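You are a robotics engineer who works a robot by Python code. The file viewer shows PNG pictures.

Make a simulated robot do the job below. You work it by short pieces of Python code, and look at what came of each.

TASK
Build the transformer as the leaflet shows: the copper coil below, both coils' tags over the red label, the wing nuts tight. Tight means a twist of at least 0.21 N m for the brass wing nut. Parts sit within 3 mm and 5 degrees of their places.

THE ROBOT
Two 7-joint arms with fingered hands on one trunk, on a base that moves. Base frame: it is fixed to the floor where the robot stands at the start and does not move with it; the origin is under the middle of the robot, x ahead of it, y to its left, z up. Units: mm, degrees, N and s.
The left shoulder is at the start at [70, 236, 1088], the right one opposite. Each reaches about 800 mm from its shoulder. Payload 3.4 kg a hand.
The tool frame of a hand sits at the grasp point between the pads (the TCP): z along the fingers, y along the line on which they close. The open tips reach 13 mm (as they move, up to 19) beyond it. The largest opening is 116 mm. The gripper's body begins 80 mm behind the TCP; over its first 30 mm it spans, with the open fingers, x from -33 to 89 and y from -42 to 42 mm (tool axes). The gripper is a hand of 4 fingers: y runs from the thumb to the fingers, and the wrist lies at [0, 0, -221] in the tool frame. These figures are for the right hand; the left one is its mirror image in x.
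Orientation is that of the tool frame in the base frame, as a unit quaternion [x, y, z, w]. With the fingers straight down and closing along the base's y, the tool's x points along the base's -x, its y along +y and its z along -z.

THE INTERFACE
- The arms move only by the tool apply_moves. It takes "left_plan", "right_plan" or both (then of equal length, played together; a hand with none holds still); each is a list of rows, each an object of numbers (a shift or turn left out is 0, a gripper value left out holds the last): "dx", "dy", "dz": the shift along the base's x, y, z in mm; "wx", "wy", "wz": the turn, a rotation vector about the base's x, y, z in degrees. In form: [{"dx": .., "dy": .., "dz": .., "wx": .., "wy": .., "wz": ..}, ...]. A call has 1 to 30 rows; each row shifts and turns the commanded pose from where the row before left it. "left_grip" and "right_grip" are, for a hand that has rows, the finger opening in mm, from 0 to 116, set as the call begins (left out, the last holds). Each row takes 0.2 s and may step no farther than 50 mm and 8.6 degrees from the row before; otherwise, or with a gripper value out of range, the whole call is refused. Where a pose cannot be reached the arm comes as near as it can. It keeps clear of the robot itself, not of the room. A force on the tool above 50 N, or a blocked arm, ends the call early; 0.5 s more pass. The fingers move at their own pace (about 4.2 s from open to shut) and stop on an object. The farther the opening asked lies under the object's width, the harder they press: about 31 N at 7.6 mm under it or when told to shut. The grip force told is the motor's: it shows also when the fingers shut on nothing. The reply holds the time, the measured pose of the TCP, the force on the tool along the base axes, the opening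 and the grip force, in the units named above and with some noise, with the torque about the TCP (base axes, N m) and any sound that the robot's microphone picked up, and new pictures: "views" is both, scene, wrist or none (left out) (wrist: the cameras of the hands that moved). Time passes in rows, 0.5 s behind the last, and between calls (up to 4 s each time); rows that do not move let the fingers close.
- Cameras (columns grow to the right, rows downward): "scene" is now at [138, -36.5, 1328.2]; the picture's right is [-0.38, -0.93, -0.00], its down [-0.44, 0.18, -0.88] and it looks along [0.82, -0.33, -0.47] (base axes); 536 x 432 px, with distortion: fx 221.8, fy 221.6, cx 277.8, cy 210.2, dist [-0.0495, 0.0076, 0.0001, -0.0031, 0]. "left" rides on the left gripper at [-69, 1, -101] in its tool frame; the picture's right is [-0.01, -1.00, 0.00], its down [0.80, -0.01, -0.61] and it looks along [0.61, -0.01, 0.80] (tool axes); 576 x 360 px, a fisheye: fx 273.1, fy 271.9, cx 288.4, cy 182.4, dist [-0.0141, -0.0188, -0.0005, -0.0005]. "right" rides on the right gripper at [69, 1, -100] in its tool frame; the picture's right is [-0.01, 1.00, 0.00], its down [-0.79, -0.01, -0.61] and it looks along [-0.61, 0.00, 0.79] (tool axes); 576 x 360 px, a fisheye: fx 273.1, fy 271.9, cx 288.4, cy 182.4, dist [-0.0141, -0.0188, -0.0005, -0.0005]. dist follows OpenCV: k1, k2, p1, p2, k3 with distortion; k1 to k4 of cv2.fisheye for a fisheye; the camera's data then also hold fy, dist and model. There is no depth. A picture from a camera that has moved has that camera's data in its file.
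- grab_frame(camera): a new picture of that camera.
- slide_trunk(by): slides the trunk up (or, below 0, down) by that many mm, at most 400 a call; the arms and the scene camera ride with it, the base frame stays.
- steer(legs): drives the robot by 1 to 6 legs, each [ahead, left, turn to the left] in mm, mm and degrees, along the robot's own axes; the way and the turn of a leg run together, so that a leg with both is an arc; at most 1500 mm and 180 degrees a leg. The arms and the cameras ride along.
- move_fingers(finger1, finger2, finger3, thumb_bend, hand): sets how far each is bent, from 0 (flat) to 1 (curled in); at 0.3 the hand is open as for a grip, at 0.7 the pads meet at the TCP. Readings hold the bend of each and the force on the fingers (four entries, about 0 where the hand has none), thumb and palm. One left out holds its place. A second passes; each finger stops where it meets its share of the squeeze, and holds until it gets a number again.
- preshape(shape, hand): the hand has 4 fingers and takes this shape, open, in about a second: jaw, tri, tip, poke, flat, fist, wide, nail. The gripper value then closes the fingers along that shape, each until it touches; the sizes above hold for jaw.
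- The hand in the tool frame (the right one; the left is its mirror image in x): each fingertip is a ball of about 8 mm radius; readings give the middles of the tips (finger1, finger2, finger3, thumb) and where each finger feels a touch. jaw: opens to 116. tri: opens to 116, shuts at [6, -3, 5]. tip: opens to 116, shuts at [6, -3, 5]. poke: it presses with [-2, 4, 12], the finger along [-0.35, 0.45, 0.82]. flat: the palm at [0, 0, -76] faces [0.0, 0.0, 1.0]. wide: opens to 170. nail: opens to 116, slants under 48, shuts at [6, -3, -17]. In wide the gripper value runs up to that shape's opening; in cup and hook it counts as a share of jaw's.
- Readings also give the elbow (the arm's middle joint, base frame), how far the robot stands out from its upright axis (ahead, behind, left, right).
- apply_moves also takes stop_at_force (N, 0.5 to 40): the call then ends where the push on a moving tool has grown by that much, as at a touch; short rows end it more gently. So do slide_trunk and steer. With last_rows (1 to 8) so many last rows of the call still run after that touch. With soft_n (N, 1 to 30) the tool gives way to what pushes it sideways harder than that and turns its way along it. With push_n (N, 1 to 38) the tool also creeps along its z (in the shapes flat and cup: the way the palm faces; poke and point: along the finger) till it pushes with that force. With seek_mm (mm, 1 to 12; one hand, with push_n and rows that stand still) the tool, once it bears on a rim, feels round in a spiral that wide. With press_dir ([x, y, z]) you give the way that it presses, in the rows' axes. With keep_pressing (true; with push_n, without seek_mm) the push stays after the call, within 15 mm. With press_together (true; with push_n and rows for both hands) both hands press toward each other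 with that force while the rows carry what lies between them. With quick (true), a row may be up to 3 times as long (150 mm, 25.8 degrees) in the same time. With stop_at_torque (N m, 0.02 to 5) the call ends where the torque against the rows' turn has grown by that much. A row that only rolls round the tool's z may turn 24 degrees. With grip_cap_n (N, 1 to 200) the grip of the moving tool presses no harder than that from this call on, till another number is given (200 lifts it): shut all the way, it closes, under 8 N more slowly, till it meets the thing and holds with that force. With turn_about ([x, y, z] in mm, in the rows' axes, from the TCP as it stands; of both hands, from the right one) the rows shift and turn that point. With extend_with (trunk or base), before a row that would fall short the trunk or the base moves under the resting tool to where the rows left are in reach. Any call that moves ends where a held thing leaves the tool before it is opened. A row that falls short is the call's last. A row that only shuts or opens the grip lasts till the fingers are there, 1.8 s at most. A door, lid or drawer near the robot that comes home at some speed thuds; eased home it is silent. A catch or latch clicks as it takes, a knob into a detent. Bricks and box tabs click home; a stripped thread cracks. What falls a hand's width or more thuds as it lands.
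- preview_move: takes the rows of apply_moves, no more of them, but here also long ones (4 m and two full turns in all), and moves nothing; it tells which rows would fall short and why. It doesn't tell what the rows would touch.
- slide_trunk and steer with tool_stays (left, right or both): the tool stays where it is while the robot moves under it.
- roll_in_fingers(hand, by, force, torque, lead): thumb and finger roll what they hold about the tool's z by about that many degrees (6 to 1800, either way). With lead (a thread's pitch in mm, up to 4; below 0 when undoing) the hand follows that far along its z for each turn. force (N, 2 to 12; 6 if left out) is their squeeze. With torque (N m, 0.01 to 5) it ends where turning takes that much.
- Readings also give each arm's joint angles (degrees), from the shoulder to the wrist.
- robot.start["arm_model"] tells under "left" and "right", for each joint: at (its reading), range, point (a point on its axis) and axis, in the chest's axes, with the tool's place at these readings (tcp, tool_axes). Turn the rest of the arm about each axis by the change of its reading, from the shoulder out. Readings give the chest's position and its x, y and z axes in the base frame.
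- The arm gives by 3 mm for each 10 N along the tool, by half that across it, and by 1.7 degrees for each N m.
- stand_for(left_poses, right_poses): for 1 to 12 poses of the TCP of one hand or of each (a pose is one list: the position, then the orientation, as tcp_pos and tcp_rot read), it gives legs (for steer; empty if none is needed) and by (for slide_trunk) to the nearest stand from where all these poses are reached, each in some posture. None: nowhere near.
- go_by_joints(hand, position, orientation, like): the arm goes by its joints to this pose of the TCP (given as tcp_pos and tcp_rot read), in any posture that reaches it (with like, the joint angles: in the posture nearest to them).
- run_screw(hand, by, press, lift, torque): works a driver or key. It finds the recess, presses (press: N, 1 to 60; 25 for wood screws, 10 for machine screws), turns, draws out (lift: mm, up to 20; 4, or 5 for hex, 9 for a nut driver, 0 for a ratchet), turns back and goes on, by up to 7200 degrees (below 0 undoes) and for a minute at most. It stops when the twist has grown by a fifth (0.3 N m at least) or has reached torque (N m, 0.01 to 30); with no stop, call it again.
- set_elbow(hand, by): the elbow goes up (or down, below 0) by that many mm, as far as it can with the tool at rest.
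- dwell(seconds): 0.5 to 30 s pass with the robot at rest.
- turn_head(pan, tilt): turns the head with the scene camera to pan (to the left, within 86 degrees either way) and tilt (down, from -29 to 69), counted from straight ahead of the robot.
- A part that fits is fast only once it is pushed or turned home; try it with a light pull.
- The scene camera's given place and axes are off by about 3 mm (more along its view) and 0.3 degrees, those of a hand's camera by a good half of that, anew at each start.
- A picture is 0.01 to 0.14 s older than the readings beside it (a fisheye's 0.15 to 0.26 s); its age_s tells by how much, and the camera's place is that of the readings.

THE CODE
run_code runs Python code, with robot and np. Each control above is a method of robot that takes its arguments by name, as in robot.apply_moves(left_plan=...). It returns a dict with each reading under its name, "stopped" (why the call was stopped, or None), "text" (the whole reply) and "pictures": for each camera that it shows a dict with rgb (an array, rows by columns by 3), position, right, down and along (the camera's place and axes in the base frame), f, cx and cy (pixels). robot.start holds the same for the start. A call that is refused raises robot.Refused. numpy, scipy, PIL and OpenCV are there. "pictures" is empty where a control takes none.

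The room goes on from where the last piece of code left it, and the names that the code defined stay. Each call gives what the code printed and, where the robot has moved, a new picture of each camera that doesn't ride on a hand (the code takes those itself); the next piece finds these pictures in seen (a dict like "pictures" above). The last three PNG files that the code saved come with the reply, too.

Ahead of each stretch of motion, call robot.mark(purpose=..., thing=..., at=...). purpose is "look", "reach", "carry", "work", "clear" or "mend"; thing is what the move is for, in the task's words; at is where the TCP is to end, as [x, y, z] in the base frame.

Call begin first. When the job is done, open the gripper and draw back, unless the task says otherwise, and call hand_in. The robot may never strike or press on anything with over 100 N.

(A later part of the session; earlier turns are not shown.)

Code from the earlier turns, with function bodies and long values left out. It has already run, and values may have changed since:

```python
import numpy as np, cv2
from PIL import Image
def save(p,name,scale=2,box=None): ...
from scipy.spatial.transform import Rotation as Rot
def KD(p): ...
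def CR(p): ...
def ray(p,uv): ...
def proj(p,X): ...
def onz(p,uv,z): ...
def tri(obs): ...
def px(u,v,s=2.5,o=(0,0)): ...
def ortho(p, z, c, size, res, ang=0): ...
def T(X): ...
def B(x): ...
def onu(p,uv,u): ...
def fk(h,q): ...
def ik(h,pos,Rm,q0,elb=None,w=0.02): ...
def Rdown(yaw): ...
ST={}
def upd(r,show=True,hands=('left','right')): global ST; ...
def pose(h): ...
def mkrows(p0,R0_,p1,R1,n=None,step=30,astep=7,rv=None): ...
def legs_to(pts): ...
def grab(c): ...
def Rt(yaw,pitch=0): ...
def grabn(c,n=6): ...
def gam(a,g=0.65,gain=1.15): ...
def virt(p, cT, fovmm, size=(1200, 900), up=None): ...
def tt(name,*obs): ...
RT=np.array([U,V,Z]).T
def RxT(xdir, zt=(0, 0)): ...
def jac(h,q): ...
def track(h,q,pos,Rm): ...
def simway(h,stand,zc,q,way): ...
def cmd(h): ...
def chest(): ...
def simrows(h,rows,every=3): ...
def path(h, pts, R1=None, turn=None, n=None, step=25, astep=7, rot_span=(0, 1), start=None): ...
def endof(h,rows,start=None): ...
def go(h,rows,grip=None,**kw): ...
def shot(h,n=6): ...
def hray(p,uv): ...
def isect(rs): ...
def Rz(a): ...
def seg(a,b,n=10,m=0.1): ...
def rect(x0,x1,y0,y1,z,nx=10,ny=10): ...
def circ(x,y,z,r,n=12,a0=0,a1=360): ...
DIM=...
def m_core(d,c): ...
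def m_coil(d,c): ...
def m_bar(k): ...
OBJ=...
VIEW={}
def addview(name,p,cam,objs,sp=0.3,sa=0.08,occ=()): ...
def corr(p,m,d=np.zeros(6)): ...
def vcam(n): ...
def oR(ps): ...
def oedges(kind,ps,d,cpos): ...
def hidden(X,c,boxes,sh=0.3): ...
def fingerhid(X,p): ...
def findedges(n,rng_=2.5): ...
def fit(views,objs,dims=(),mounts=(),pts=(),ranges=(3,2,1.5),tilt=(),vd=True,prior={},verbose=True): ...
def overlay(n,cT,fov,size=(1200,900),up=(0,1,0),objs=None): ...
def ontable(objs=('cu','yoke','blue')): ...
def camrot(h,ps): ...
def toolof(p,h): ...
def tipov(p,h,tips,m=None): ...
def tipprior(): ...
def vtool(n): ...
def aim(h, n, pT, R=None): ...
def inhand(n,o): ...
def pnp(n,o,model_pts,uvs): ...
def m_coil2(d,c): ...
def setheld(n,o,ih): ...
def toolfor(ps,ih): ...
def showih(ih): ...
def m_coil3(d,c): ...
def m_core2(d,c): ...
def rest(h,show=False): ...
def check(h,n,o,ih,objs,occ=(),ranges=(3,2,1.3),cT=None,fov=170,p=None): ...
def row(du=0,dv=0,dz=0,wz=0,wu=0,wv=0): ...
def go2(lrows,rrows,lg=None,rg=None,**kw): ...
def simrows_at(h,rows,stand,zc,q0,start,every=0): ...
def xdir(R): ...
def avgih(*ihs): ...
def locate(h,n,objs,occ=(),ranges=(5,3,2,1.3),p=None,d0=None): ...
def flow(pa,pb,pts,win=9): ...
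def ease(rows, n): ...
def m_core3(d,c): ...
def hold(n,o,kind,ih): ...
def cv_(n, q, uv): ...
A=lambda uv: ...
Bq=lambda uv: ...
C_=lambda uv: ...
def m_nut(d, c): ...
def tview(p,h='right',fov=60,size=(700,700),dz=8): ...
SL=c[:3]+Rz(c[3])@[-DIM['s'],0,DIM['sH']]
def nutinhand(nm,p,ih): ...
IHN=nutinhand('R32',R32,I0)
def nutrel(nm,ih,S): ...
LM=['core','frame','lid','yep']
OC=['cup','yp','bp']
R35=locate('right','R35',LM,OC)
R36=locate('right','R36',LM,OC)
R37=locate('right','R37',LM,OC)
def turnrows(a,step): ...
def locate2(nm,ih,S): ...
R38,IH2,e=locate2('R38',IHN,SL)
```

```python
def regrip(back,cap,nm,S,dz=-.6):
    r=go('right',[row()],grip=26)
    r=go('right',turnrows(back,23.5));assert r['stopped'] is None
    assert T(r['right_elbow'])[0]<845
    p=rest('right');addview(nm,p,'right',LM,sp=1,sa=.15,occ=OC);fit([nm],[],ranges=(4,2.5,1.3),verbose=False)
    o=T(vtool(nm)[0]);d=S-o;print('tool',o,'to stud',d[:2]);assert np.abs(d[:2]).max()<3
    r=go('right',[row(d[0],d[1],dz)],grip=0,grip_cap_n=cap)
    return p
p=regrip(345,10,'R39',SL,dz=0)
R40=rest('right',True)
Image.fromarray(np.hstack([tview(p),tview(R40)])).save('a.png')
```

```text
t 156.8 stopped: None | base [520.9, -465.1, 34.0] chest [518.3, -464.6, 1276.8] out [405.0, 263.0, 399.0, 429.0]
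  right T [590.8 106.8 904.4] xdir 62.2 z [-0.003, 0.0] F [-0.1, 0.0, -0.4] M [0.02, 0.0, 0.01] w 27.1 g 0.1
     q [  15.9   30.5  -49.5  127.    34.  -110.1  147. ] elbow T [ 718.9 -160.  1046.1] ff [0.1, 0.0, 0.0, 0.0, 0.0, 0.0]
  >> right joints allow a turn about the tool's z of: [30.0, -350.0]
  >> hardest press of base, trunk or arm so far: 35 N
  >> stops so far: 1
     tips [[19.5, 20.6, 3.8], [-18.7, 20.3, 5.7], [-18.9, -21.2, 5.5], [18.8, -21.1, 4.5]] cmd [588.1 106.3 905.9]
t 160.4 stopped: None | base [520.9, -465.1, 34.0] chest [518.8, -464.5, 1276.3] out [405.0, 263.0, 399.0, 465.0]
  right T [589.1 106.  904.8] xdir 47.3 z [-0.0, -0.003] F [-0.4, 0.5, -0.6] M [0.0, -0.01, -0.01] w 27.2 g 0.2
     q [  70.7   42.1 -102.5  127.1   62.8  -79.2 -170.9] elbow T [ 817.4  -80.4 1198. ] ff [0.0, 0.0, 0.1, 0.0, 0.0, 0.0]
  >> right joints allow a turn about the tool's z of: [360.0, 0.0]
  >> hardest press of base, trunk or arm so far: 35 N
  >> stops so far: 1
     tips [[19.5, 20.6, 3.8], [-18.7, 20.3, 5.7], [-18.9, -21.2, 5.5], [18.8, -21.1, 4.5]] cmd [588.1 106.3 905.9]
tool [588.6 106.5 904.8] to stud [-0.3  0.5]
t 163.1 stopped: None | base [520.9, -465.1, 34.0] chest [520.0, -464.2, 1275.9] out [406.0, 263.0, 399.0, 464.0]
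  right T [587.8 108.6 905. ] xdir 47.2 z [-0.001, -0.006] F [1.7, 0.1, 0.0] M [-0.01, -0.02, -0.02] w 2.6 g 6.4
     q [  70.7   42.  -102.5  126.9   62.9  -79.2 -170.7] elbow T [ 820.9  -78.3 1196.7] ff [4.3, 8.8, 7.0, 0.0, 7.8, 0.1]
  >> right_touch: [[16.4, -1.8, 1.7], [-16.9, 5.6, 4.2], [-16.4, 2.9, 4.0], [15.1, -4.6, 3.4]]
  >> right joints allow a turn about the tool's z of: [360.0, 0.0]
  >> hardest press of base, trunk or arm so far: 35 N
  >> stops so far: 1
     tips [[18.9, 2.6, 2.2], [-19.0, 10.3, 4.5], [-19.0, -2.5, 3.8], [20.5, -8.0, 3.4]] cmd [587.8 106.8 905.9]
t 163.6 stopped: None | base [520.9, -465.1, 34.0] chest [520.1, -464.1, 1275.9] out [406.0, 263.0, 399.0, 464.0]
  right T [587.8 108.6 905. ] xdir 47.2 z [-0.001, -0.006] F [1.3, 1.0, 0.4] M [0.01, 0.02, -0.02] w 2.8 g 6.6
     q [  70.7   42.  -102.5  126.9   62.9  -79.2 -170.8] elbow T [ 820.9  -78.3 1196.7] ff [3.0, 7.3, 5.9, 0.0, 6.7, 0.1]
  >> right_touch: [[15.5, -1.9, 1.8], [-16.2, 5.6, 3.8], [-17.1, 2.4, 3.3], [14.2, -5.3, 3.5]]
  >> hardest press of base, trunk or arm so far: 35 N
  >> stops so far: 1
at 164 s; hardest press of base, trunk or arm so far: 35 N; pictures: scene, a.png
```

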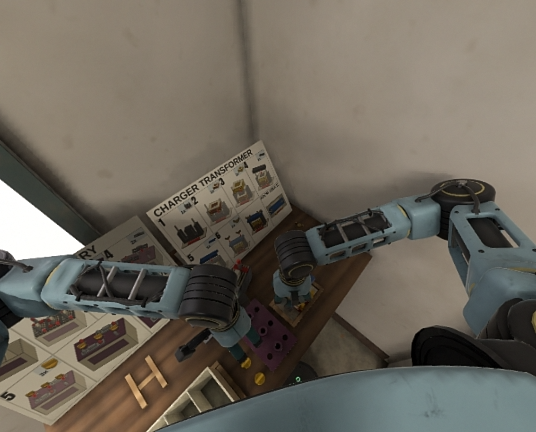

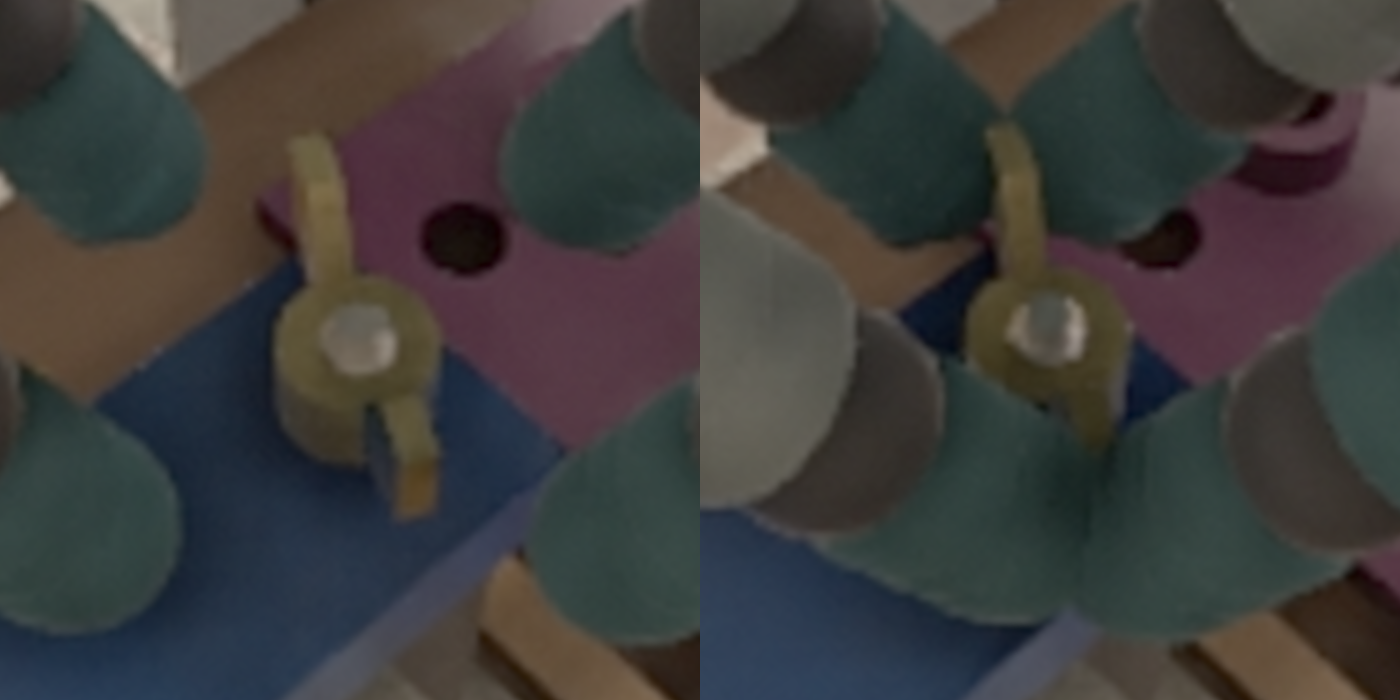

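```python
r=go('right',[row(0,-.5,-.2)]+turnrows(-175,18)+[row(dz=-.5)]+turnrows(-175,18),stop_at_torque=0.1)
def nutlook(nm,S,p=None):
    # nut on its stud: fit height and angle
    p=rest('right') if p is None else p;addview(nm,p,'right',LM,sp=1,sa=.15,occ=OC);fit([nm],[],ranges=(4,2.5,1.3),verbose=False)
    o,R=vtool(nm);print('tool by cam',T(o),'xdir %.1f'%xdir(R),'F',ST['right_force'],'M',ST['right_torque'],'ff',ST['right_finger forces'])
    return p
R41=nutlook('R41',SL)
L14=shot('left')
Image.fromarray(np.hstack([tview(R41),virt(L14,SL,60,(700,700))['rgb']])).save('a.png')
```

```text
t 168.6 stopped: None | base [520.9, -465.2, 34.0] chest [519.6, -464.6, 1276.5] out [406.0, 263.0, 399.0, 424.0]
  right T [588.4 105.9 904.8] xdir 56.8 z [-0.002, -0.004] F [2.0, 0.4, 0.0] M [0.02, -0.02, 0.05] w 2.5 g 10.0
     q [  15.1   29.4  -48.8  126.7   32.9 -110.8  151.7] elbow T [ 714.3 -159.2 1039.3] ff [0.0, 9.8, 6.2, 0.0, 12.7, 0.0]
  >> right_touch: [-, [-16.1, 7.1, 5.5], [-16.4, 4.1, 3.3], [16.4, -4.8, 4.0]]
  >> right joints allow a turn about the tool's z of: [30.0, -350.0]
  >> hardest press of base, trunk or arm so far: 35 N
  >> stops so far: 1
     tips [[19.2, 2.5, 2.0], [-19.6, 11.1, 5.2], [-18.4, -1.6, 3.0], [19.3, -8.6, 3.8]] cmd [587.8 106.3 905.2]
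tool by cam [588.6 107.  903.5] xdir 56.9 F [2.3, 0.7, 0.5] M [0.04, -0.05, 0.03] ff [0.0, 9.8, 6.2, 0.0, 12.6, 0.0]
at 169 s; hardest press of base, trunk or arm so far: 35 N; pictures: scene, a.png
```

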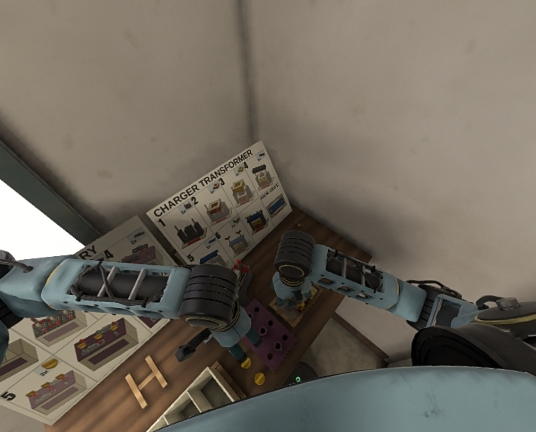

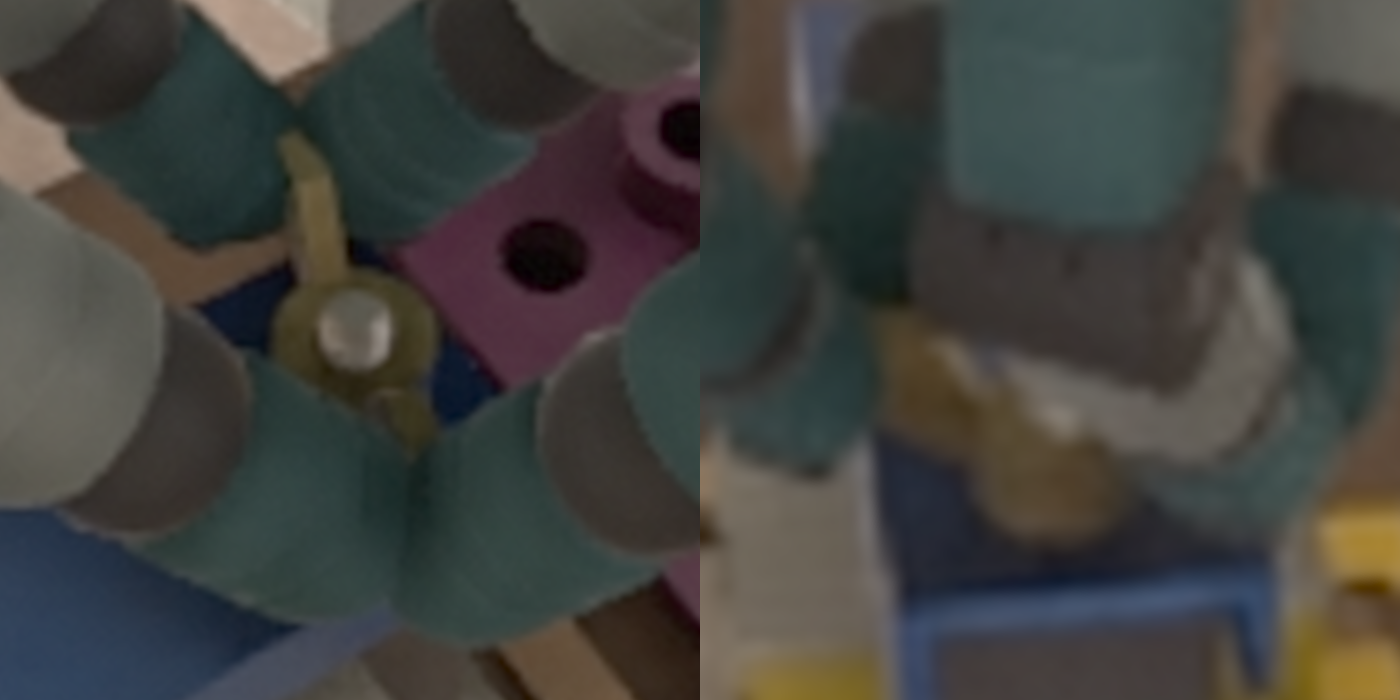

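```python
r=go('right',[row()],grip=26)
def nutfit(nm,o,S,yaw,z,p=None):
    p=nutlook(nm,S,p);q={k:v for k,v in p.items() if k!='tips'};best=None
    addview(nm+'n',q,'right',[o]);VIEW[nm+'n']['d']=VIEW[nm]['d'].copy()
    OBJ[o]=['nut',np.r_[S[:2],z,yaw,0,0]]
    fit([nm+'n'],[o],vd=False,ranges=(6,4,2.5,1.3),prior={o:(OBJ[o][1].copy(),[.15,.15,5,50,1,1])},verbose=False)
    ps=OBJ[o][1];print('nut',np.round(ps[:4],2).tolist(),'bottom z %.2f'%(ps[2]-DIM['nH']))
    return p,overlay(nm+'n',ps[:3],55,(700,700),up=RT.T@-vtool(nm)[1][:,0])
R42,im1=nutfit('R42','nl',SL,74,896.5,p=shot('right'))
back=(OBJ['nl'][1][3]+6-xdir(vtool('R42')[1]))%180+180;print(back);assert 185<back<225
r=go('right',turnrows(back,23.5))
R43,im2=nutfit('R43','nl',SL,OBJ['nl'][1][3],896.5)
Image.fromarray(np.hstack([im1,im2])).save('a.png')
```

```text
t 170.2 stopped: None | base [520.8, -465.1, 34.0] chest [519.7, -465.4, 1277.1] out [405.0, 263.0, 399.0, 424.0]
  right T [587.4 107.4 903.9] xdir 57.1 z [-0.0, -0.006] F [-1.3, 0.2, -0.3] M [0.0, -0.01, 0.03] w 26.3 g 0.1
     q [  15.2   29.3  -48.9  126.6   33.1 -111.   151.6] elbow T [ 710.6 -159.7 1040.5] ff [0.0, 0.0, 0.1, 0.0, 0.0, 0.0]
  >> right joints allow a turn about the tool's z of: [30.0, -350.0]
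  >> hardest press of base, trunk or arm so far: 35 N
  >> stops so far: 1
     tips [[18.9, 21.2, 5.1], [-19.3, 21.0, 4.8], [-18.6, -20.9, 5.3], [18.4, -21.4, 4.8]] cmd [587.8 106.3 905.2]
tool by cam [587.2 106.2 904.3] xdir 57.0 F [-1.3, 0.2, -0.3] M [0.0, -0.01, 0.03] ff [0.0, 0.0, 0.1, 0.0, 0.0, 0.0]
nut [588.24, 107.06, 897.42, 75.91] bottom z 888.92
204.890978818224
t 172.5 stopped: None | base [520.9, -465.1, 34.0] chest [519.6, -466.3, 1275.4] out [387.0, 263.0, 399.0, 464.0]
  right T [587.1 106.8 904.2] xdir -97.9 z [0.003, -0.002] F [-0.1, 0.6, 0.2] M [0.0, 0.01, 0.03] w 26.3 g 0.1
     q [ 51.2  42.7 -83.8 127.2  55.  -90.7 -32.1] elbow T [ 800.9 -110.4 1138.7] ff [0.0, 0.0, 0.0, 0.0, 0.0, 0.0]
  >> right joints allow a turn about the tool's z of: [230.0, -150.0]
  >> hardest press of base, trunk or arm so far: 35 N
  >> stops so far: 1
     tips [[18.9, 21.2, 5.1], [-19.3, 21.0, 4.8], [-18.6, -20.9, 5.3], [18.4, -21.4, 4.8]] cmd [587.8 106.3 905.2]
tool by cam [588.7 107.9 904.3] xdir -97.8 F [-0.4, -0.8, 0.1] M [0.01, -0.01, 0.02] ff [0.0, 0.0, 0.0, 0.0, 0.0, 0.1]
nut [588.26, 107.07, 897.23, 75.81] bottom z 888.73
at 173 s; hardest press of base, trunk or arm so far: 35 N; pictures: scene, a.png
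```

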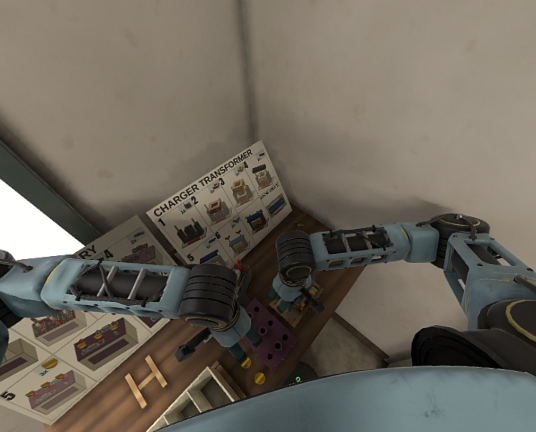

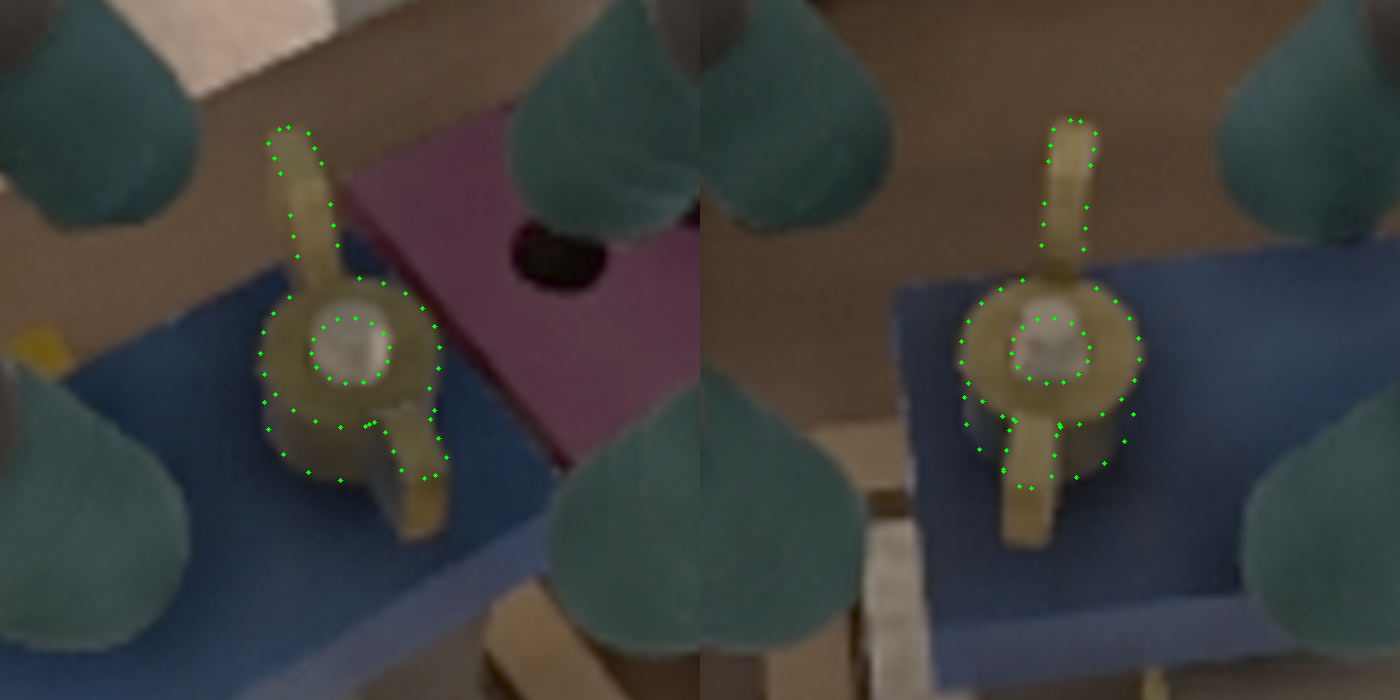

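```python
for nm in('R38','R39','R42','R43'):VIEW[nm]['objs']=LM+['bp'];VIEW[nm]['occ']=['cup','yp','nl']
fit(['R38','R39','R42','R43'],['bp','core'],ranges=(3,2,1.3))
r=go('right',[row(-.3,-.5,-.2)],grip=0,grip_cap_n=12)
r=go('right',turnrows(-222,14),stop_at_torque=0.12)
R44=nutlook('R44',SL)
Image.fromarray(tview(R44)).save('a.png')
```

```text
R38 core 38 med px 0.14;    R38 frame 35 med px 0.13;    R38 lid 36 med px 0.26;    R38 yep 44 med px 0.22;    R38 bp 48 med px 0.34; d [0.62, -1.34, -0.77, -0.08, -0.04, 0.09]
    R39 core 40 med px 0.11;    R39 frame 22 med px 0.17;    R39 lid 31 med px 0.16;    R39 yep 43 med px 0.33;    R39 bp 60 med px 0.22; d [0.25, -1.17, -0.61, -0.14, 0.11, 0.09]
    R42 core 41 med px 0.18;    R42 frame 28 med px 0.13;    R42 lid 38 med px 0.20;    R42 yep 44 med px 0.26;    R42 bp 60 med px 0.33; d [0.87, -1.56, 0.79, -0.07, 0.0, 0.12]
    R43 core 32 med px 0.30;    R43 frame 48 med px 0.19;    R43 lid 29 med px 0.21;    R43 yep 46 med px 0.37;    R43 bp 31 med px 0.37; d [0.29, -0.49, -0.62, -0.13, 0.11, -0.02]
bp [628.34, 106.19, 885.64, 0.08, 0.0, 0.0] +- [0.09, 0.1, 0.18, 0.12]
core [628.31, 107.14, 867.77, 0.03, 0.0, 0.0] +- [0.08, 0.08, 0.16, 0.09]
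t 174.7 stopped: None | base [520.9, -465.1, 34.0] chest [519.9, -466.6, 1275.4] out [387.0, 263.0, 399.0, 465.0]
  right T [588.  104.6 904.6] xdir -98.0 z [0.004, -0.005] F [0.3, -2.2, 0.3] M [0.01, 0.02, -0.04] w 0.0 g 12.5
     q [ 51.1  42.7 -83.8 127.3  54.9 -90.8 -32. ] elbow T [ 801.1 -110.  1141.8] ff [8.8, 7.7, 9.3, 0.1, 7.3, 0.0]
  >> right_touch: [[14.8, 2.8, 3.6], [-17.9, 1.1, 4.2], [-16.5, -1.7, 4.4], [15.4, -0.2, 3.9]]
  >> right joints allow a turn about the tool's z of: [230.0, -150.0]
  >> hardest press of base, trunk or arm so far: 35 N
  >> stops so far: 1
     tips [[18.8, 6.8, 4.0], [-19.3, 6.1, 4.5], [-18.5, -8.0, 4.3], [19.5, -4.2, 4.8]] cmd [587.5 105.8 905. ]
t 178.5 stopped: None | base [520.9, -465.1, 34.0] chest [520.1, -465.9, 1275.5] out [403.0, 263.0, 399.0, 416.0]
  right T [588.  107.3 902.4] xdir 39.6 z [-0.001, 0.002] F [2.4, 0.4, 0.5] M [0.02, 0.01, 0.02] w 0.0 g 12.2
     q [  12.2   27.4  -46.2  127.    30.1 -112.3  166.1] elbow T [ 699.5 -162.6 1032.6] ff [9.9, 11.0, 10.9, 0.0, 10.4, 0.1]
  >> right_touch: [[15.0, 1.6, 3.9], [-18.1, 1.4, 3.9], [-17.6, -2.2, 4.4], [15.1, -1.1, 4.5]]
  >> right joints allow a turn about the tool's z of: [10.0, -360.0]
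  >> hardest press of base, trunk or arm so far: 35 N
  >> stops so far: 1
     tips [[18.5, 6.0, 4.2], [-18.9, 6.6, 4.3], [-19.2, -7.0, 4.0], [19.4, -5.4, 3.9]] cmd [587.5 105.8 905. ]
tool by cam [588.8 107.1 902.7] xdir 39.5 F [2.8, 0.6, -0.9] M [-0.01, 0.01, 0.03] ff [10.1, 11.1, 10.9, 0.0, 10.6, 0.0]
at 179 s; hardest press of base, trunk or arm so far: 35 N; pictures: scene, a.png
```

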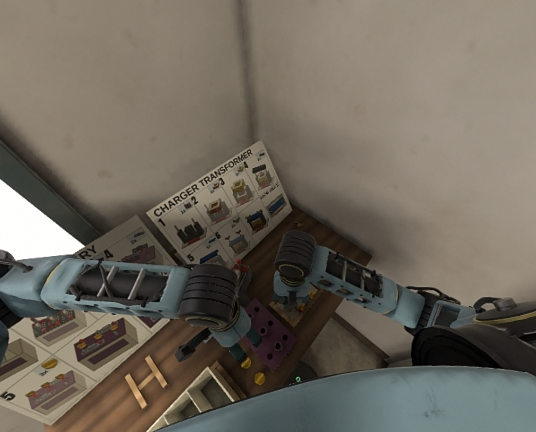

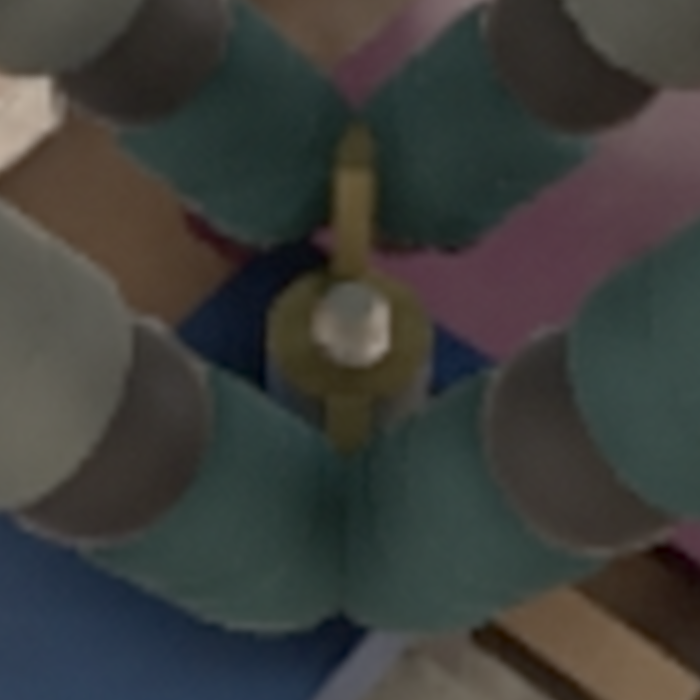

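```python
def stroke(d=(0,0,-.3),back=360,fwd=360,cap=12,tq=.12,step=18):
    r=go('right',[row()],grip=26)
    r=go('right',turnrows(back,23.9));assert r['stopped'] is None and T(r['right_elbow'])[0]<848
    r=go('right',[row(*d)],grip=0,grip_cap_n=cap)
    assert min(r['right_finger forces'][i] for i in(1,4))>1
    return go('right',turnrows(-fwd/2,step)+[row(dz=-.5)]+turnrows(-fwd/2,step),stop_at_torque=tq)
r=stroke((.4,.5,-.6))
if r['stopped'] is None and abs(r['right_torque'][2])<.08: r=stroke((0,0,-.5))
R45=nutlook('R45',SL);Image.fromarray(tview(R45)).save('a.png')
```

```text
t 180.2 stopped: None | base [520.8, -465.1, 34.0] chest [519.3, -466.3, 1275.5] out [403.0, 263.0, 399.0, 416.0]
  right T [587.5 106.5 903.6] xdir 39.7 z [-0.002, -0.001] F [-0.6, -0.4, 0.4] M [-0.01, 0.01, -0.01] w 27.7 g 0.0
     q [  12.3   27.4  -46.2  127.    30.2 -112.4  166. ] elbow T [ 699.8 -163.4 1031.3] ff [0.0, 0.0, 0.0, 0.0, 0.1, 0.0]
  >> right joints allow a turn about the tool's z of: [10.0, -360.0]
  >> hardest press of base, trunk or arm so far: 35 N
  >> stops so far: 1
     tips [[19.2, 21.0, 4.2], [-18.9, 19.5, 4.2], [-18.9, -20.5, 3.9], [18.9, -21.1, 3.5]] cmd [587.5 105.8 905. ]
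t 184.0 stopped: None | base [520.9, -465.1, 34.0] chest [519.7, -466.2, 1275.9] out [403.0, 263.0, 399.0, 465.0]
  right T [587.  105.7 903.8] xdir 39.9 z [-0.002, -0.004] F [-0.2, 0.8, 0.7] M [0.0, -0.02, -0.02] w 27.7 g 0.0
     q [  70.    42.3 -102.   127.1   62.4  -79.5 -163.7] elbow T [ 819.7  -80.1 1196.7] ff [0.0, 0.0, 0.1, 0.0, 0.0, 0.0]
  >> right joints allow a turn about the tool's z of: [360.0, -10.0]
  >> hardest press of base, trunk or arm so far: 35 N
  >> stops so far: 1
     tips [[19.2, 21.0, 4.2], [-18.9, 19.5, 4.2], [-18.9, -20.5, 3.9], [18.9, -21.1, 3.5]] cmd [587.5 105.8 905. ]
t 186.1 stopped: None | base [520.9, -465.1, 34.0] chest [520.2, -463.8, 1276.4] out [405.0, 263.0, 399.0, 466.0]
  right T [589.6 105.6 902.5] xdir 39.6 z [-0.003, -0.002] F [0.7, 0.5, -1.1] M [0.0, 0.01, -0.04] w 0.0 g 12.1
     q [  69.9   42.3 -102.   126.8   62.5  -79.3 -163.8] elbow T [ 818.7  -82.  1194. ] ff [0.0, 9.6, 10.9, 0.0, 10.6, 0.1]
  >> right_touch: [-, [-19.0, 1.4, 4.7], [-19.1, -1.7, 4.2], [16.8, -1.0, 3.5]]
  >> right joints allow a turn about the tool's z of: [360.0, -10.0]
  >> hardest press of base, trunk or arm so far: 35 N
  >> stops so far: 1
     tips [[18.5, 5.4, 4.2], [-18.3, 6.0, 4.0], [-19.3, -6.4, 3.7], [20.3, -3.8, 3.3]] cmd [587.9 106.3 904.4]
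t 190.9 stopped: None | base [520.9, -465.2, 34.0] chest [520.4, -465.8, 1276.6] out [404.0, 263.0, 399.0, 420.0]
  right T [589.4 105.8 902.5] xdir 39.7 z [-0.005, 0.001] F [2.1, 0.5, -0.2] M [0.03, -0.03, 0.0] w 0.0 g 11.9
     q [  12.9   28.2  -46.7  126.7   31.1 -111.3  166.5] elbow T [ 702.3 -161.8 1038.5] ff [0.1, 12.5, 10.8, 0.0, 0.1, 0.0]
  >> right_touch: [-, [-18.2, 3.2, 5.1], [-18.3, -0.4, 3.8], -]
  >> right joints allow a turn about the tool's z of: [10.0, -360.0]
  >> hardest press of base, trunk or arm so far: 35 N
  >> stops so far: 1
     tips [[18.5, 5.4, 4.2], [-18.8, 8.9, 5.6], [-18.4, -5.1, 3.8], [20.1, -5.3, 3.1]] cmd [587.9 106.3 903.9]
t 191.9 stopped: None | base [520.8, -465.1, 34.0] chest [520.1, -464.5, 1276.3] out [403.0, 263.0, 399.0, 419.0]
  right T [587.5 106.7 903.6] xdir 39.7 z [-0.005, 0.001] F [0.3, 0.6, -0.3] M [0.0, 0.0, -0.01] w 27.7 g 0.0
     q [  12.9   28.1  -46.8  126.8   31.1 -111.4  166.6] elbow T [ 704.  -161.3 1035.8] ff [0.0, 0.1, 0.0, 0.0, 0.1, 0.1]
  >> right joints allow a turn about the tool's z of: [10.0, -360.0]
  >> hardest press of base, trunk or arm so far: 35 N
  >> stops so far: 1
     tips [[19.1, 21.0, 5.0], [-18.3, 21.3, 3.1], [-18.7, -20.7, 4.3], [19.1, -21.8, 5.1]] cmd [587.9 106.3 903.9]
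t 195.7 stopped: None | base [520.9, -465.1, 34.0] chest [520.6, -464.5, 1275.9] out [403.0, 263.0, 399.0, 465.0]
  right T [588.  106.7 904.3] xdir 39.7 z [-0.003, -0.002] F [0.0, -0.5, 0.1] M [0.03, 0.03, -0.04] w 27.6 g 0.1
     q [  70.5   42.2 -102.6  127.    62.5  -79.  -163.4] elbow T [ 818.7  -79.4 1193.4] ff [0.1, 0.0, 0.0, 0.1, 0.0, 0.0]
  >> right joints allow a turn about the tool's z of: [360.0, -10.0]
  >> hardest press of base, trunk or arm so far: 35 N
  >> stops so far: 1
     tips [[18.2, 21.9, 4.8], [-18.3, 21.3, 3.1], [-19.3, -21.2, 3.5], [19.4, -21.1, 4.2]] cmd [587.9 106.3 903.9]
t 198.2 stopped: None | base [520.9, -465.1, 34.0] chest [519.9, -466.0, 1276.3] out [403.0, 263.0, 399.0, 465.0]
  right T [589.6 106.8 901.9] xdir 39.6 z [-0.003, -0.002] F [0.4, -0.9, 0.6] M [0.0, -0.02, -0.05] w 2.1 g 9.0
     q [  70.3   42.1 -102.7  126.9   62.3  -78.9 -163.3] elbow T [ 816.7  -79.4 1196.9] ff [7.9, 7.2, 6.6, 0.1, 7.0, 0.0]
  >> right_touch: [[15.9, -1.1, 4.2], [-17.4, 3.0, 4.2], [-17.0, -0.1, 2.6], [15.7, -3.8, 3.7]]
  >> right joints allow a turn about the tool's z of: [360.0, -10.0]
  >> hardest press of base, trunk or arm so far: 35 N
  >> stops so far: 1
     tips [[19.5, 3.7, 3.8], [-18.8, 8.8, 3.8], [-19.0, -6.1, 3.2], [19.6, -7.9, 4.0]] cmd [587.9 106.3 903.4]
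t 203.3 stopped: stopped in row 21 (right hand): the held thing left the tool; the commanded pose is now the measured one | base [520.8, -465.1, 34.0] chest [519.5, -465.3, 1276.8] out [404.0, 263.0, 400.0, 419.0]
  right T [587.5 107.2 901.4] xdir 40.1 z [-0.005, -0.003] F [0.0, 0.4, -0.4] M [0.01, -0.01, 0.01] w 1.1 g 9.4
     q [  13.1   28.1  -47.1  126.6   31.2 -111.5  166.3] elbow T [ 707.1 -159.7 1036.6] ff [0.1, 0.1, 0.1, 0.0, 0.0, 0.0]
  >> right joints allow a turn about the tool's z of: [10.0, -360.0]
  >> hardest press of base, trunk or arm so far: 35 N
  >> stops so far: 1
  >> stopped in row 21 (right hand): the held thing left the tool; the commanded pose is now the measured one
     tips [[19.3, 2.0, 4.0], [-18.7, 10.2, 5.2], [-19.3, -0.4, 0.1], [19.6, -7.9, 4.0]] cmd [587.5 107.2 901.4]
tool by cam [588.1 107.  901.3] xdir 40.2 F [-0.4, -0.4, -1.2] M [-0.02, -0.02, 0.0] ff [0.0, 0.0, 0.0, 0.1, 0.0, 0.1]
at 204 s; hardest press of base, trunk or arm so far: 35 N; pictures: scene, a.png
```

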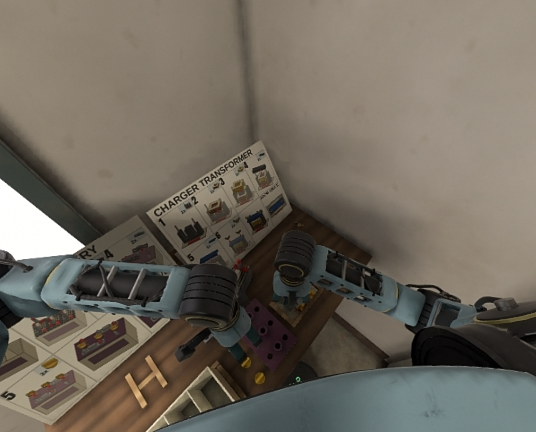

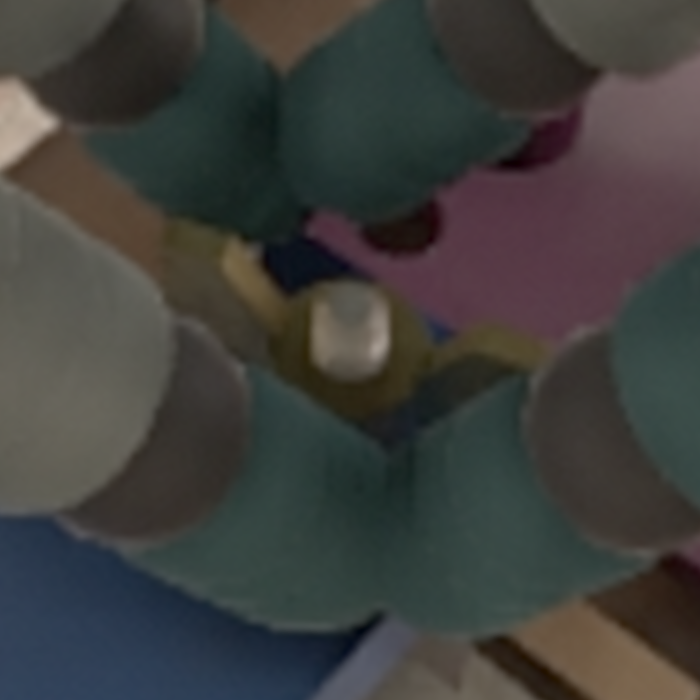

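```python
r=go('right',[row()],grip=26)
R46,im1=nutfit('R46','nl',SL,107,894.7,p=shot('right'))
Image.fromarray(im1).save('a.png')
```

```text
t 205.1 stopped: None | base [520.9, -465.1, 34.0] chest [519.8, -465.2, 1276.8] out [404.0, 263.0, 399.0, 419.0]
  right T [587.6 107.4 901.5] xdir 40.2 z [-0.002, -0.004] F [0.6, 0.5, 1.0] M [-0.03, -0.01, 0.02] w 26.5 g 0.0
     q [  13.2   28.1  -47.1  126.6   31.2 -111.6  166.3] elbow T [ 707.1 -159.7 1036.6] ff [0.0, 0.1, 0.0, 0.0, 0.0, 0.0]
  >> right joints allow a turn about the tool's z of: [10.0, -360.0]
  >> hardest press of base, trunk or arm so far: 35 N
  >> stops so far: 1
     tips [[18.9, 21.3, 4.9], [-19.4, 20.2, 4.8], [-19.3, -21.4, 5.3], [18.3, -20.8, 4.6]] cmd [587.5 107.5 901.6]
tool by cam [588.1 106.8 901.2] xdir 40.3 F [0.6, 0.5, 1.0] M [-0.03, -0.01, 0.02] ff [0.0, 0.1, 0.0, 0.0, 0.0, 0.0]
nut [588.25, 107.04, 894.05, 108.63] bottom z 885.55
at 205 s; hardest press of base, trunk or arm so far: 35 N; pictures: scene, a.png
```

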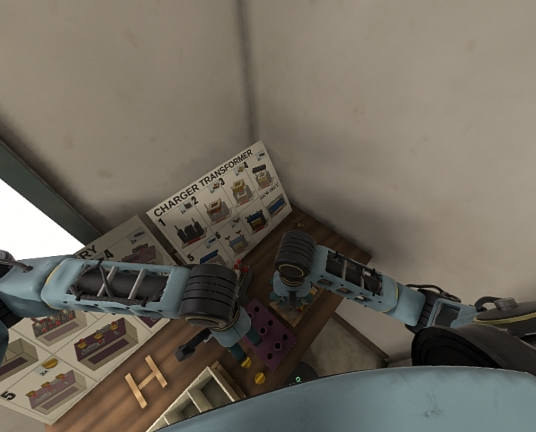

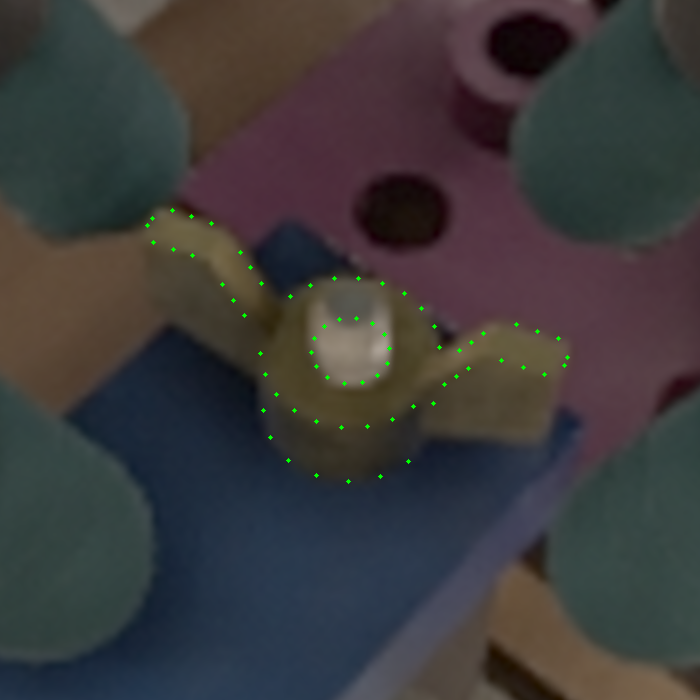

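```python
def couple(nm,S,o,rel=15):
    ps=OBJ[o][1];back=(ps[3]-rel-xdir(vtool(nm)[1]))%180
    room=ST["right joints allow a turn about the tool's z of"][0] if "right joints allow a turn about the tool's z of" in ST else 176-ST['right_joint angles'][6]
    if room+back<130:back+=180
    print('back',back)
    off=T(cmd('right')[0])-T(vtool(nm)[0])
    r=go('right',turnrows(back,23.9));assert r['stopped'] is None
    xh=RT.T@cmd('right')[1][:,0];tg=np.r_[S[:2],ps[2]+8.3]-19*xh;d=tg+off-T(cmd('right')[0])
    return go('right',[row(*(d/3))]*3,grip=14,grip_cap_n=31)
r=couple('R46',SL,'nl')
R47,im1=nutfit('R47','nl',SL,OBJ['nl'][1][3],894.1);showih(inhand('R47n','nl'))
Image.fromarray(im1).save('a.png')
```

```text
back 233.32806325463872
t 207.6 stopped: None | base [520.9, -465.1, 34.0] chest [519.1, -464.3, 1274.7] out [387.0, 263.0, 399.0, 465.0]
  right T [587.9 107.1 900.7] xdir -86.5 z [-0.003, 0.007] F [-0.6, -0.2, -0.2] M [0.01, 0.03, 0.01] w 26.3 g 0.0
     q [ 53.6  43.4 -86.6 127.2  55.7 -88.2 -42.8] elbow T [ 804.1 -108.6 1148.8] ff [0.0, 0.0, 0.0, 0.0, 0.0, 0.0]
  >> right joints allow a turn about the tool's z of: [250.0, -140.0]
  >> hardest press of base, trunk or arm so far: 35 N
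  >> stops so far: 1
     tips [[18.9, 21.3, 4.9], [-19.4, 21.3, 5.2], [-19.3, -21.4, 5.3], [18.3, -20.8, 4.6]] cmd [587.5 107.5 901.6]
t 208.8 stopped: None | base [520.9, -465.2, 34.0] chest [519.0, -464.3, 1274.6] out [387.0, 263.0, 399.0, 452.0]
  right T [587.  125.2 904.4] xdir -86.7 z [-0.003, 0.002] F [-1.0, 0.0, 0.4] M [0.0, 0.01, 0.03] w 14.7 g 0.1
     q [ 54.7  40.1 -85.5 123.2  57.3 -88.8 -43.8] elbow T [ 799.6  -92.3 1146.7] ff [0.0, 0.1, 0.0, 0.1, 0.1, 0.1]
  >> right joints allow a turn about the tool's z of: [240.0, -140.0]
  >> hardest press of base, trunk or arm so far: 35 N
  >> stops so far: 1
     tips [[19.1, 15.4, 4.3], [-19.3, 12.6, 3.3], [-18.9, -13.1, 4.5], [19.0, -16.1, 5.3]] cmd [586.5 126.7 902.8]
tool by cam [587.3 127.  903.2] xdir -86.5 F [0.5, 0.2, -0.3] M [-0.03, 0.0, -0.02] ff [0.0, 0.0, 0.0, 0.0, 0.0, 0.1]
nut [588.47, 107.14, 895.32, 108.69] bottom z 886.82
in hand [19.91, -0.03, 7.76] z [-0.26, 0.32] yaw 164.77
at 209 s; hardest press of base, trunk or arm so far: 35 N; pictures: scene, a.png
```

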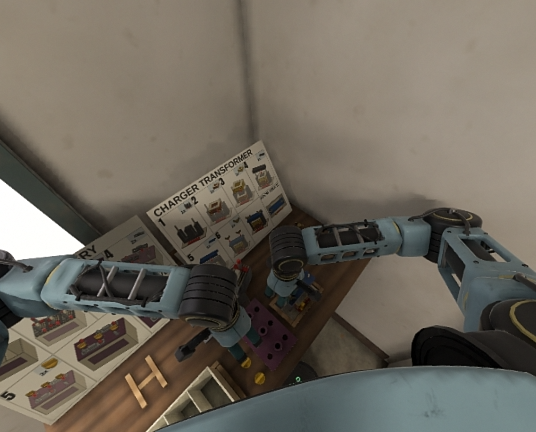

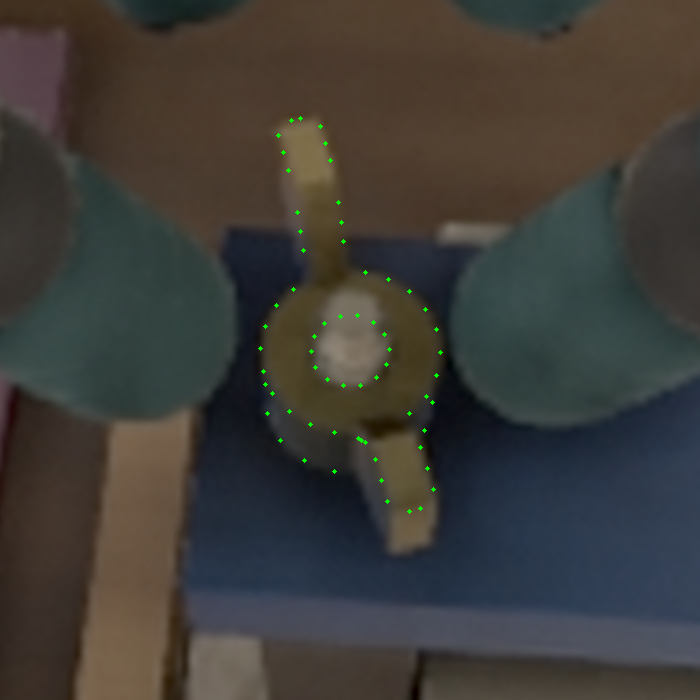

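```python
def studtorque(r):
    R=Rot.from_quat(r['right_tcp_rot']).as_matrix();return r['right_torque'][2]+np.cross(-0.019*R[:,0],r['right_force'])[2]
def twist(rows,tq):
    xh=pose('right')[1][:,0]
    r=go('right',rows,turn_about=(19*xh).tolist(),stop_at_torque=tq);print('torque about stud %.3f'%studtorque(r))
    r2=upd(robot.dwell(seconds=0.6),hands=('right',));print('at rest %.3f'%studtorque(r2));return r
xh=RT.T@cmd('right')[1][:,0]
r=twist([row(*(xh*.16),wz=-6)]*5+[row(wz=-2)]*25,0.25)
R48=nutlook('R48',SL,p=shot('right'));Image.fromarray(virt(vcam('R48'),SL-[0,0,5],60,(800,800),up=RT.T@-vtool('R48')[1][:,0])['rgb']).save('a.png')
```

```text
t 215.6 stopped: stopped in row 23 (right hand): the torque grew by the amount asked; the commanded pose is now the measured one | base [520.9, -465.1, 34.0] chest [518.8, -464.4, 1276.3] out [387.0, 263.0, 399.0, 470.0]
  right T [604.2 115.7 902.4] xdir -150.4 z [-0.003, 0.001] F [0.2, -0.8, 0.0] M [0.04, -0.01, 0.2] w 15.8 g 0.0
     q [ 45.2  43.3 -76.2 124.8  53.7 -92.5  14.4] elbow T [ 796.7 -122.5 1127.9] ff [7.7, 0.1, 0.0, 0.0, 7.5, 0.0]
  >> right_touch: [[13.9, 13.3, 5.1], -, -, [23.7, -13.0, 4.7]]
  >> right joints allow a turn about the tool's z of: [180.0, -200.0]
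  >> hardest press of base, trunk or arm so far: 35 N
  >> stops so far: 1
  >> stopped in row 23 (right hand): the torque grew by the amount asked; the commanded pose is now the measured one
     tips [[18.5, 16.5, 5.3], [-18.0, 14.6, 3.9], [-18.2, -15.1, 3.6], [19.1, -14.6, 4.1]] cmd [604.2 115.7 902.4]
torque about stud 0.184
t 216.2 stopped: None | base [520.9, -465.1, 34.0] chest [518.7, -464.3, 1276.3] out [387.0, 263.0, 399.0, 470.0]
  right T [604.  116.  902.8] xdir -150.4 z [-0.004, 0.003] F [-0.1, 1.6, 1.9] M [0.05, 0.06, 0.23] w 14.5 g 0.1
     q [ 45.3  43.4 -76.1 124.9  53.7 -92.5  14.4] elbow T [ 796.7 -122.5 1127.9] ff [8.2, 0.1, 0.0, 0.1, 7.9, 0.1]
  >> right_touch: [[13.4, 12.2, 5.0], -, -, [24.1, -12.6, 5.3]]
  >> hardest press of base, trunk or arm so far: 35 N
  >> stops so far: 1
at rest 0.260
tool by cam [605.3 115.8 902.8] xdir -150.5 F [-0.1, 1.6, 1.9] M [0.05, 0.06, 0.23] ff [8.2, 0.1, 0.0, 0.1, 7.9, 0.1]
at 216 s; hardest press of base, trunk or arm so far: 35 N; pictures: scene, a.png
```

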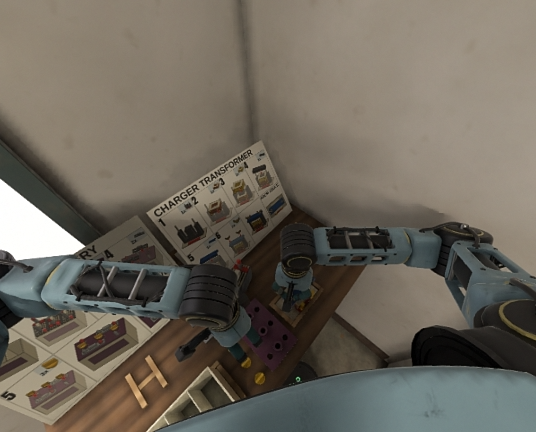

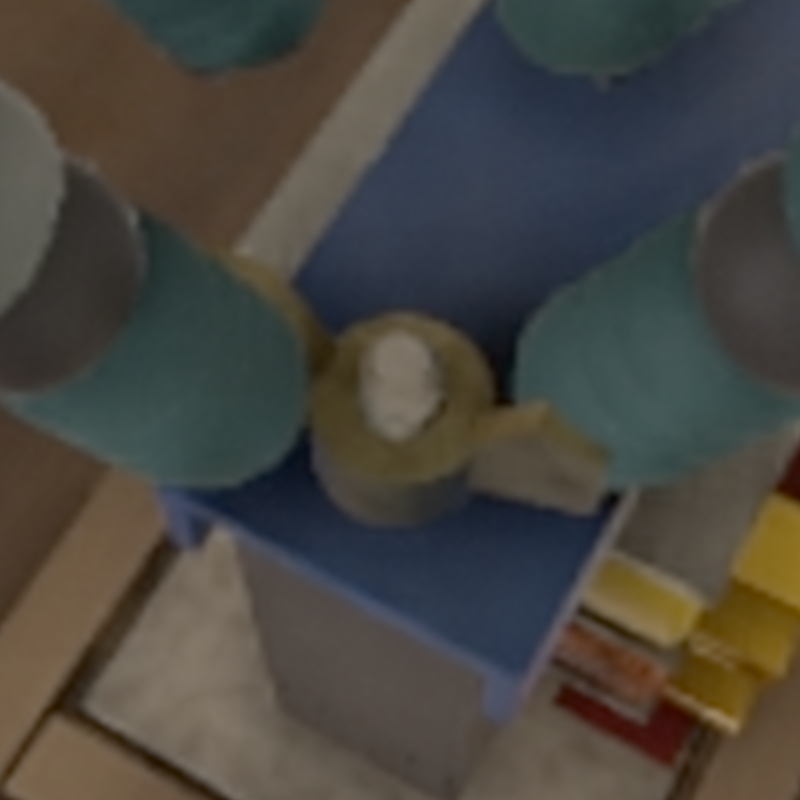

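```python
r=twist([row(wz=-2)]*5,0.16)
R49=nutlook('R49',SL,p=shot('right'));Image.fromarray(np.hstack([virt(vcam(n_),SL-[0,0,5],60,(700,700),up=(1,0,0))['rgb'] for n_ in('R48','R49')])).save('a.png')
```

```text
t 217.5 stopped: None | base [520.9, -465.1, 34.0] chest [518.5, -464.6, 1276.3] out [387.0, 263.0, 399.0, 473.0]
  right T [604.1 111.7 903.4] xdir -160.0 z [-0.004, 0.005] F [-1.0, -0.1, 0.2] M [0.04, 0.03, 0.29] w 14.1 g 0.0
     q [ 43.5  43.8 -74.6 125.6  52.8 -93.1  23.2] elbow T [ 794.6 -126.  1123.9] ff [10.5, 0.0, 0.0, 0.0, 9.6, 0.0]
  >> right_touch: [[14.6, 12.5, 4.5], -, -, [22.1, -13.2, 4.9]]
  >> right joints allow a turn about the tool's z of: [170.0, -210.0]
  >> hardest press of base, trunk or arm so far: 35 N
  >> stops so far: 1
     tips [[18.2, 16.1, 5.2], [-18.0, 14.6, 3.9], [-18.2, -15.1, 3.6], [17.8, -15.2, 4.6]] cmd [604.1 111.7 903.4]
torque about stud 0.287
t 218.1 stopped: None | base [520.9, -465.1, 34.0] chest [518.5, -464.4, 1276.3] out [387.0, 263.0, 399.0, 473.0]
  right T [604.1 111.7 903.1] xdir -160.0 z [-0.004, 0.005] F [-0.6, 0.2, -1.0] M [-0.01, 0.01, 0.24] w 14.7 g 0.1
     q [ 43.5  43.8 -74.6 125.6  52.8 -93.1  23.3] elbow T [ 794.6 -126.  1123.9] ff [10.6, 0.0, 0.0, 0.1, 9.3, 0.1]
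  >> right_touch: [[14.1, 13.3, 4.1], -, -, [22.9, -13.5, 4.9]]
  >> hardest press of base, trunk or arm so far: 35 N
  >> stops so far: 1
at rest 0.243
tool by cam [606.7 113.  902.5] xdir -160.0 F [-0.6, 0.2, -1.0] M [-0.01, 0.01, 0.24] ff [10.6, 0.0, 0.0, 0.1, 9.3, 0.1]
at 218 s; hardest press of base, trunk or arm so far: 35 N; pictures: scene, a.png
```

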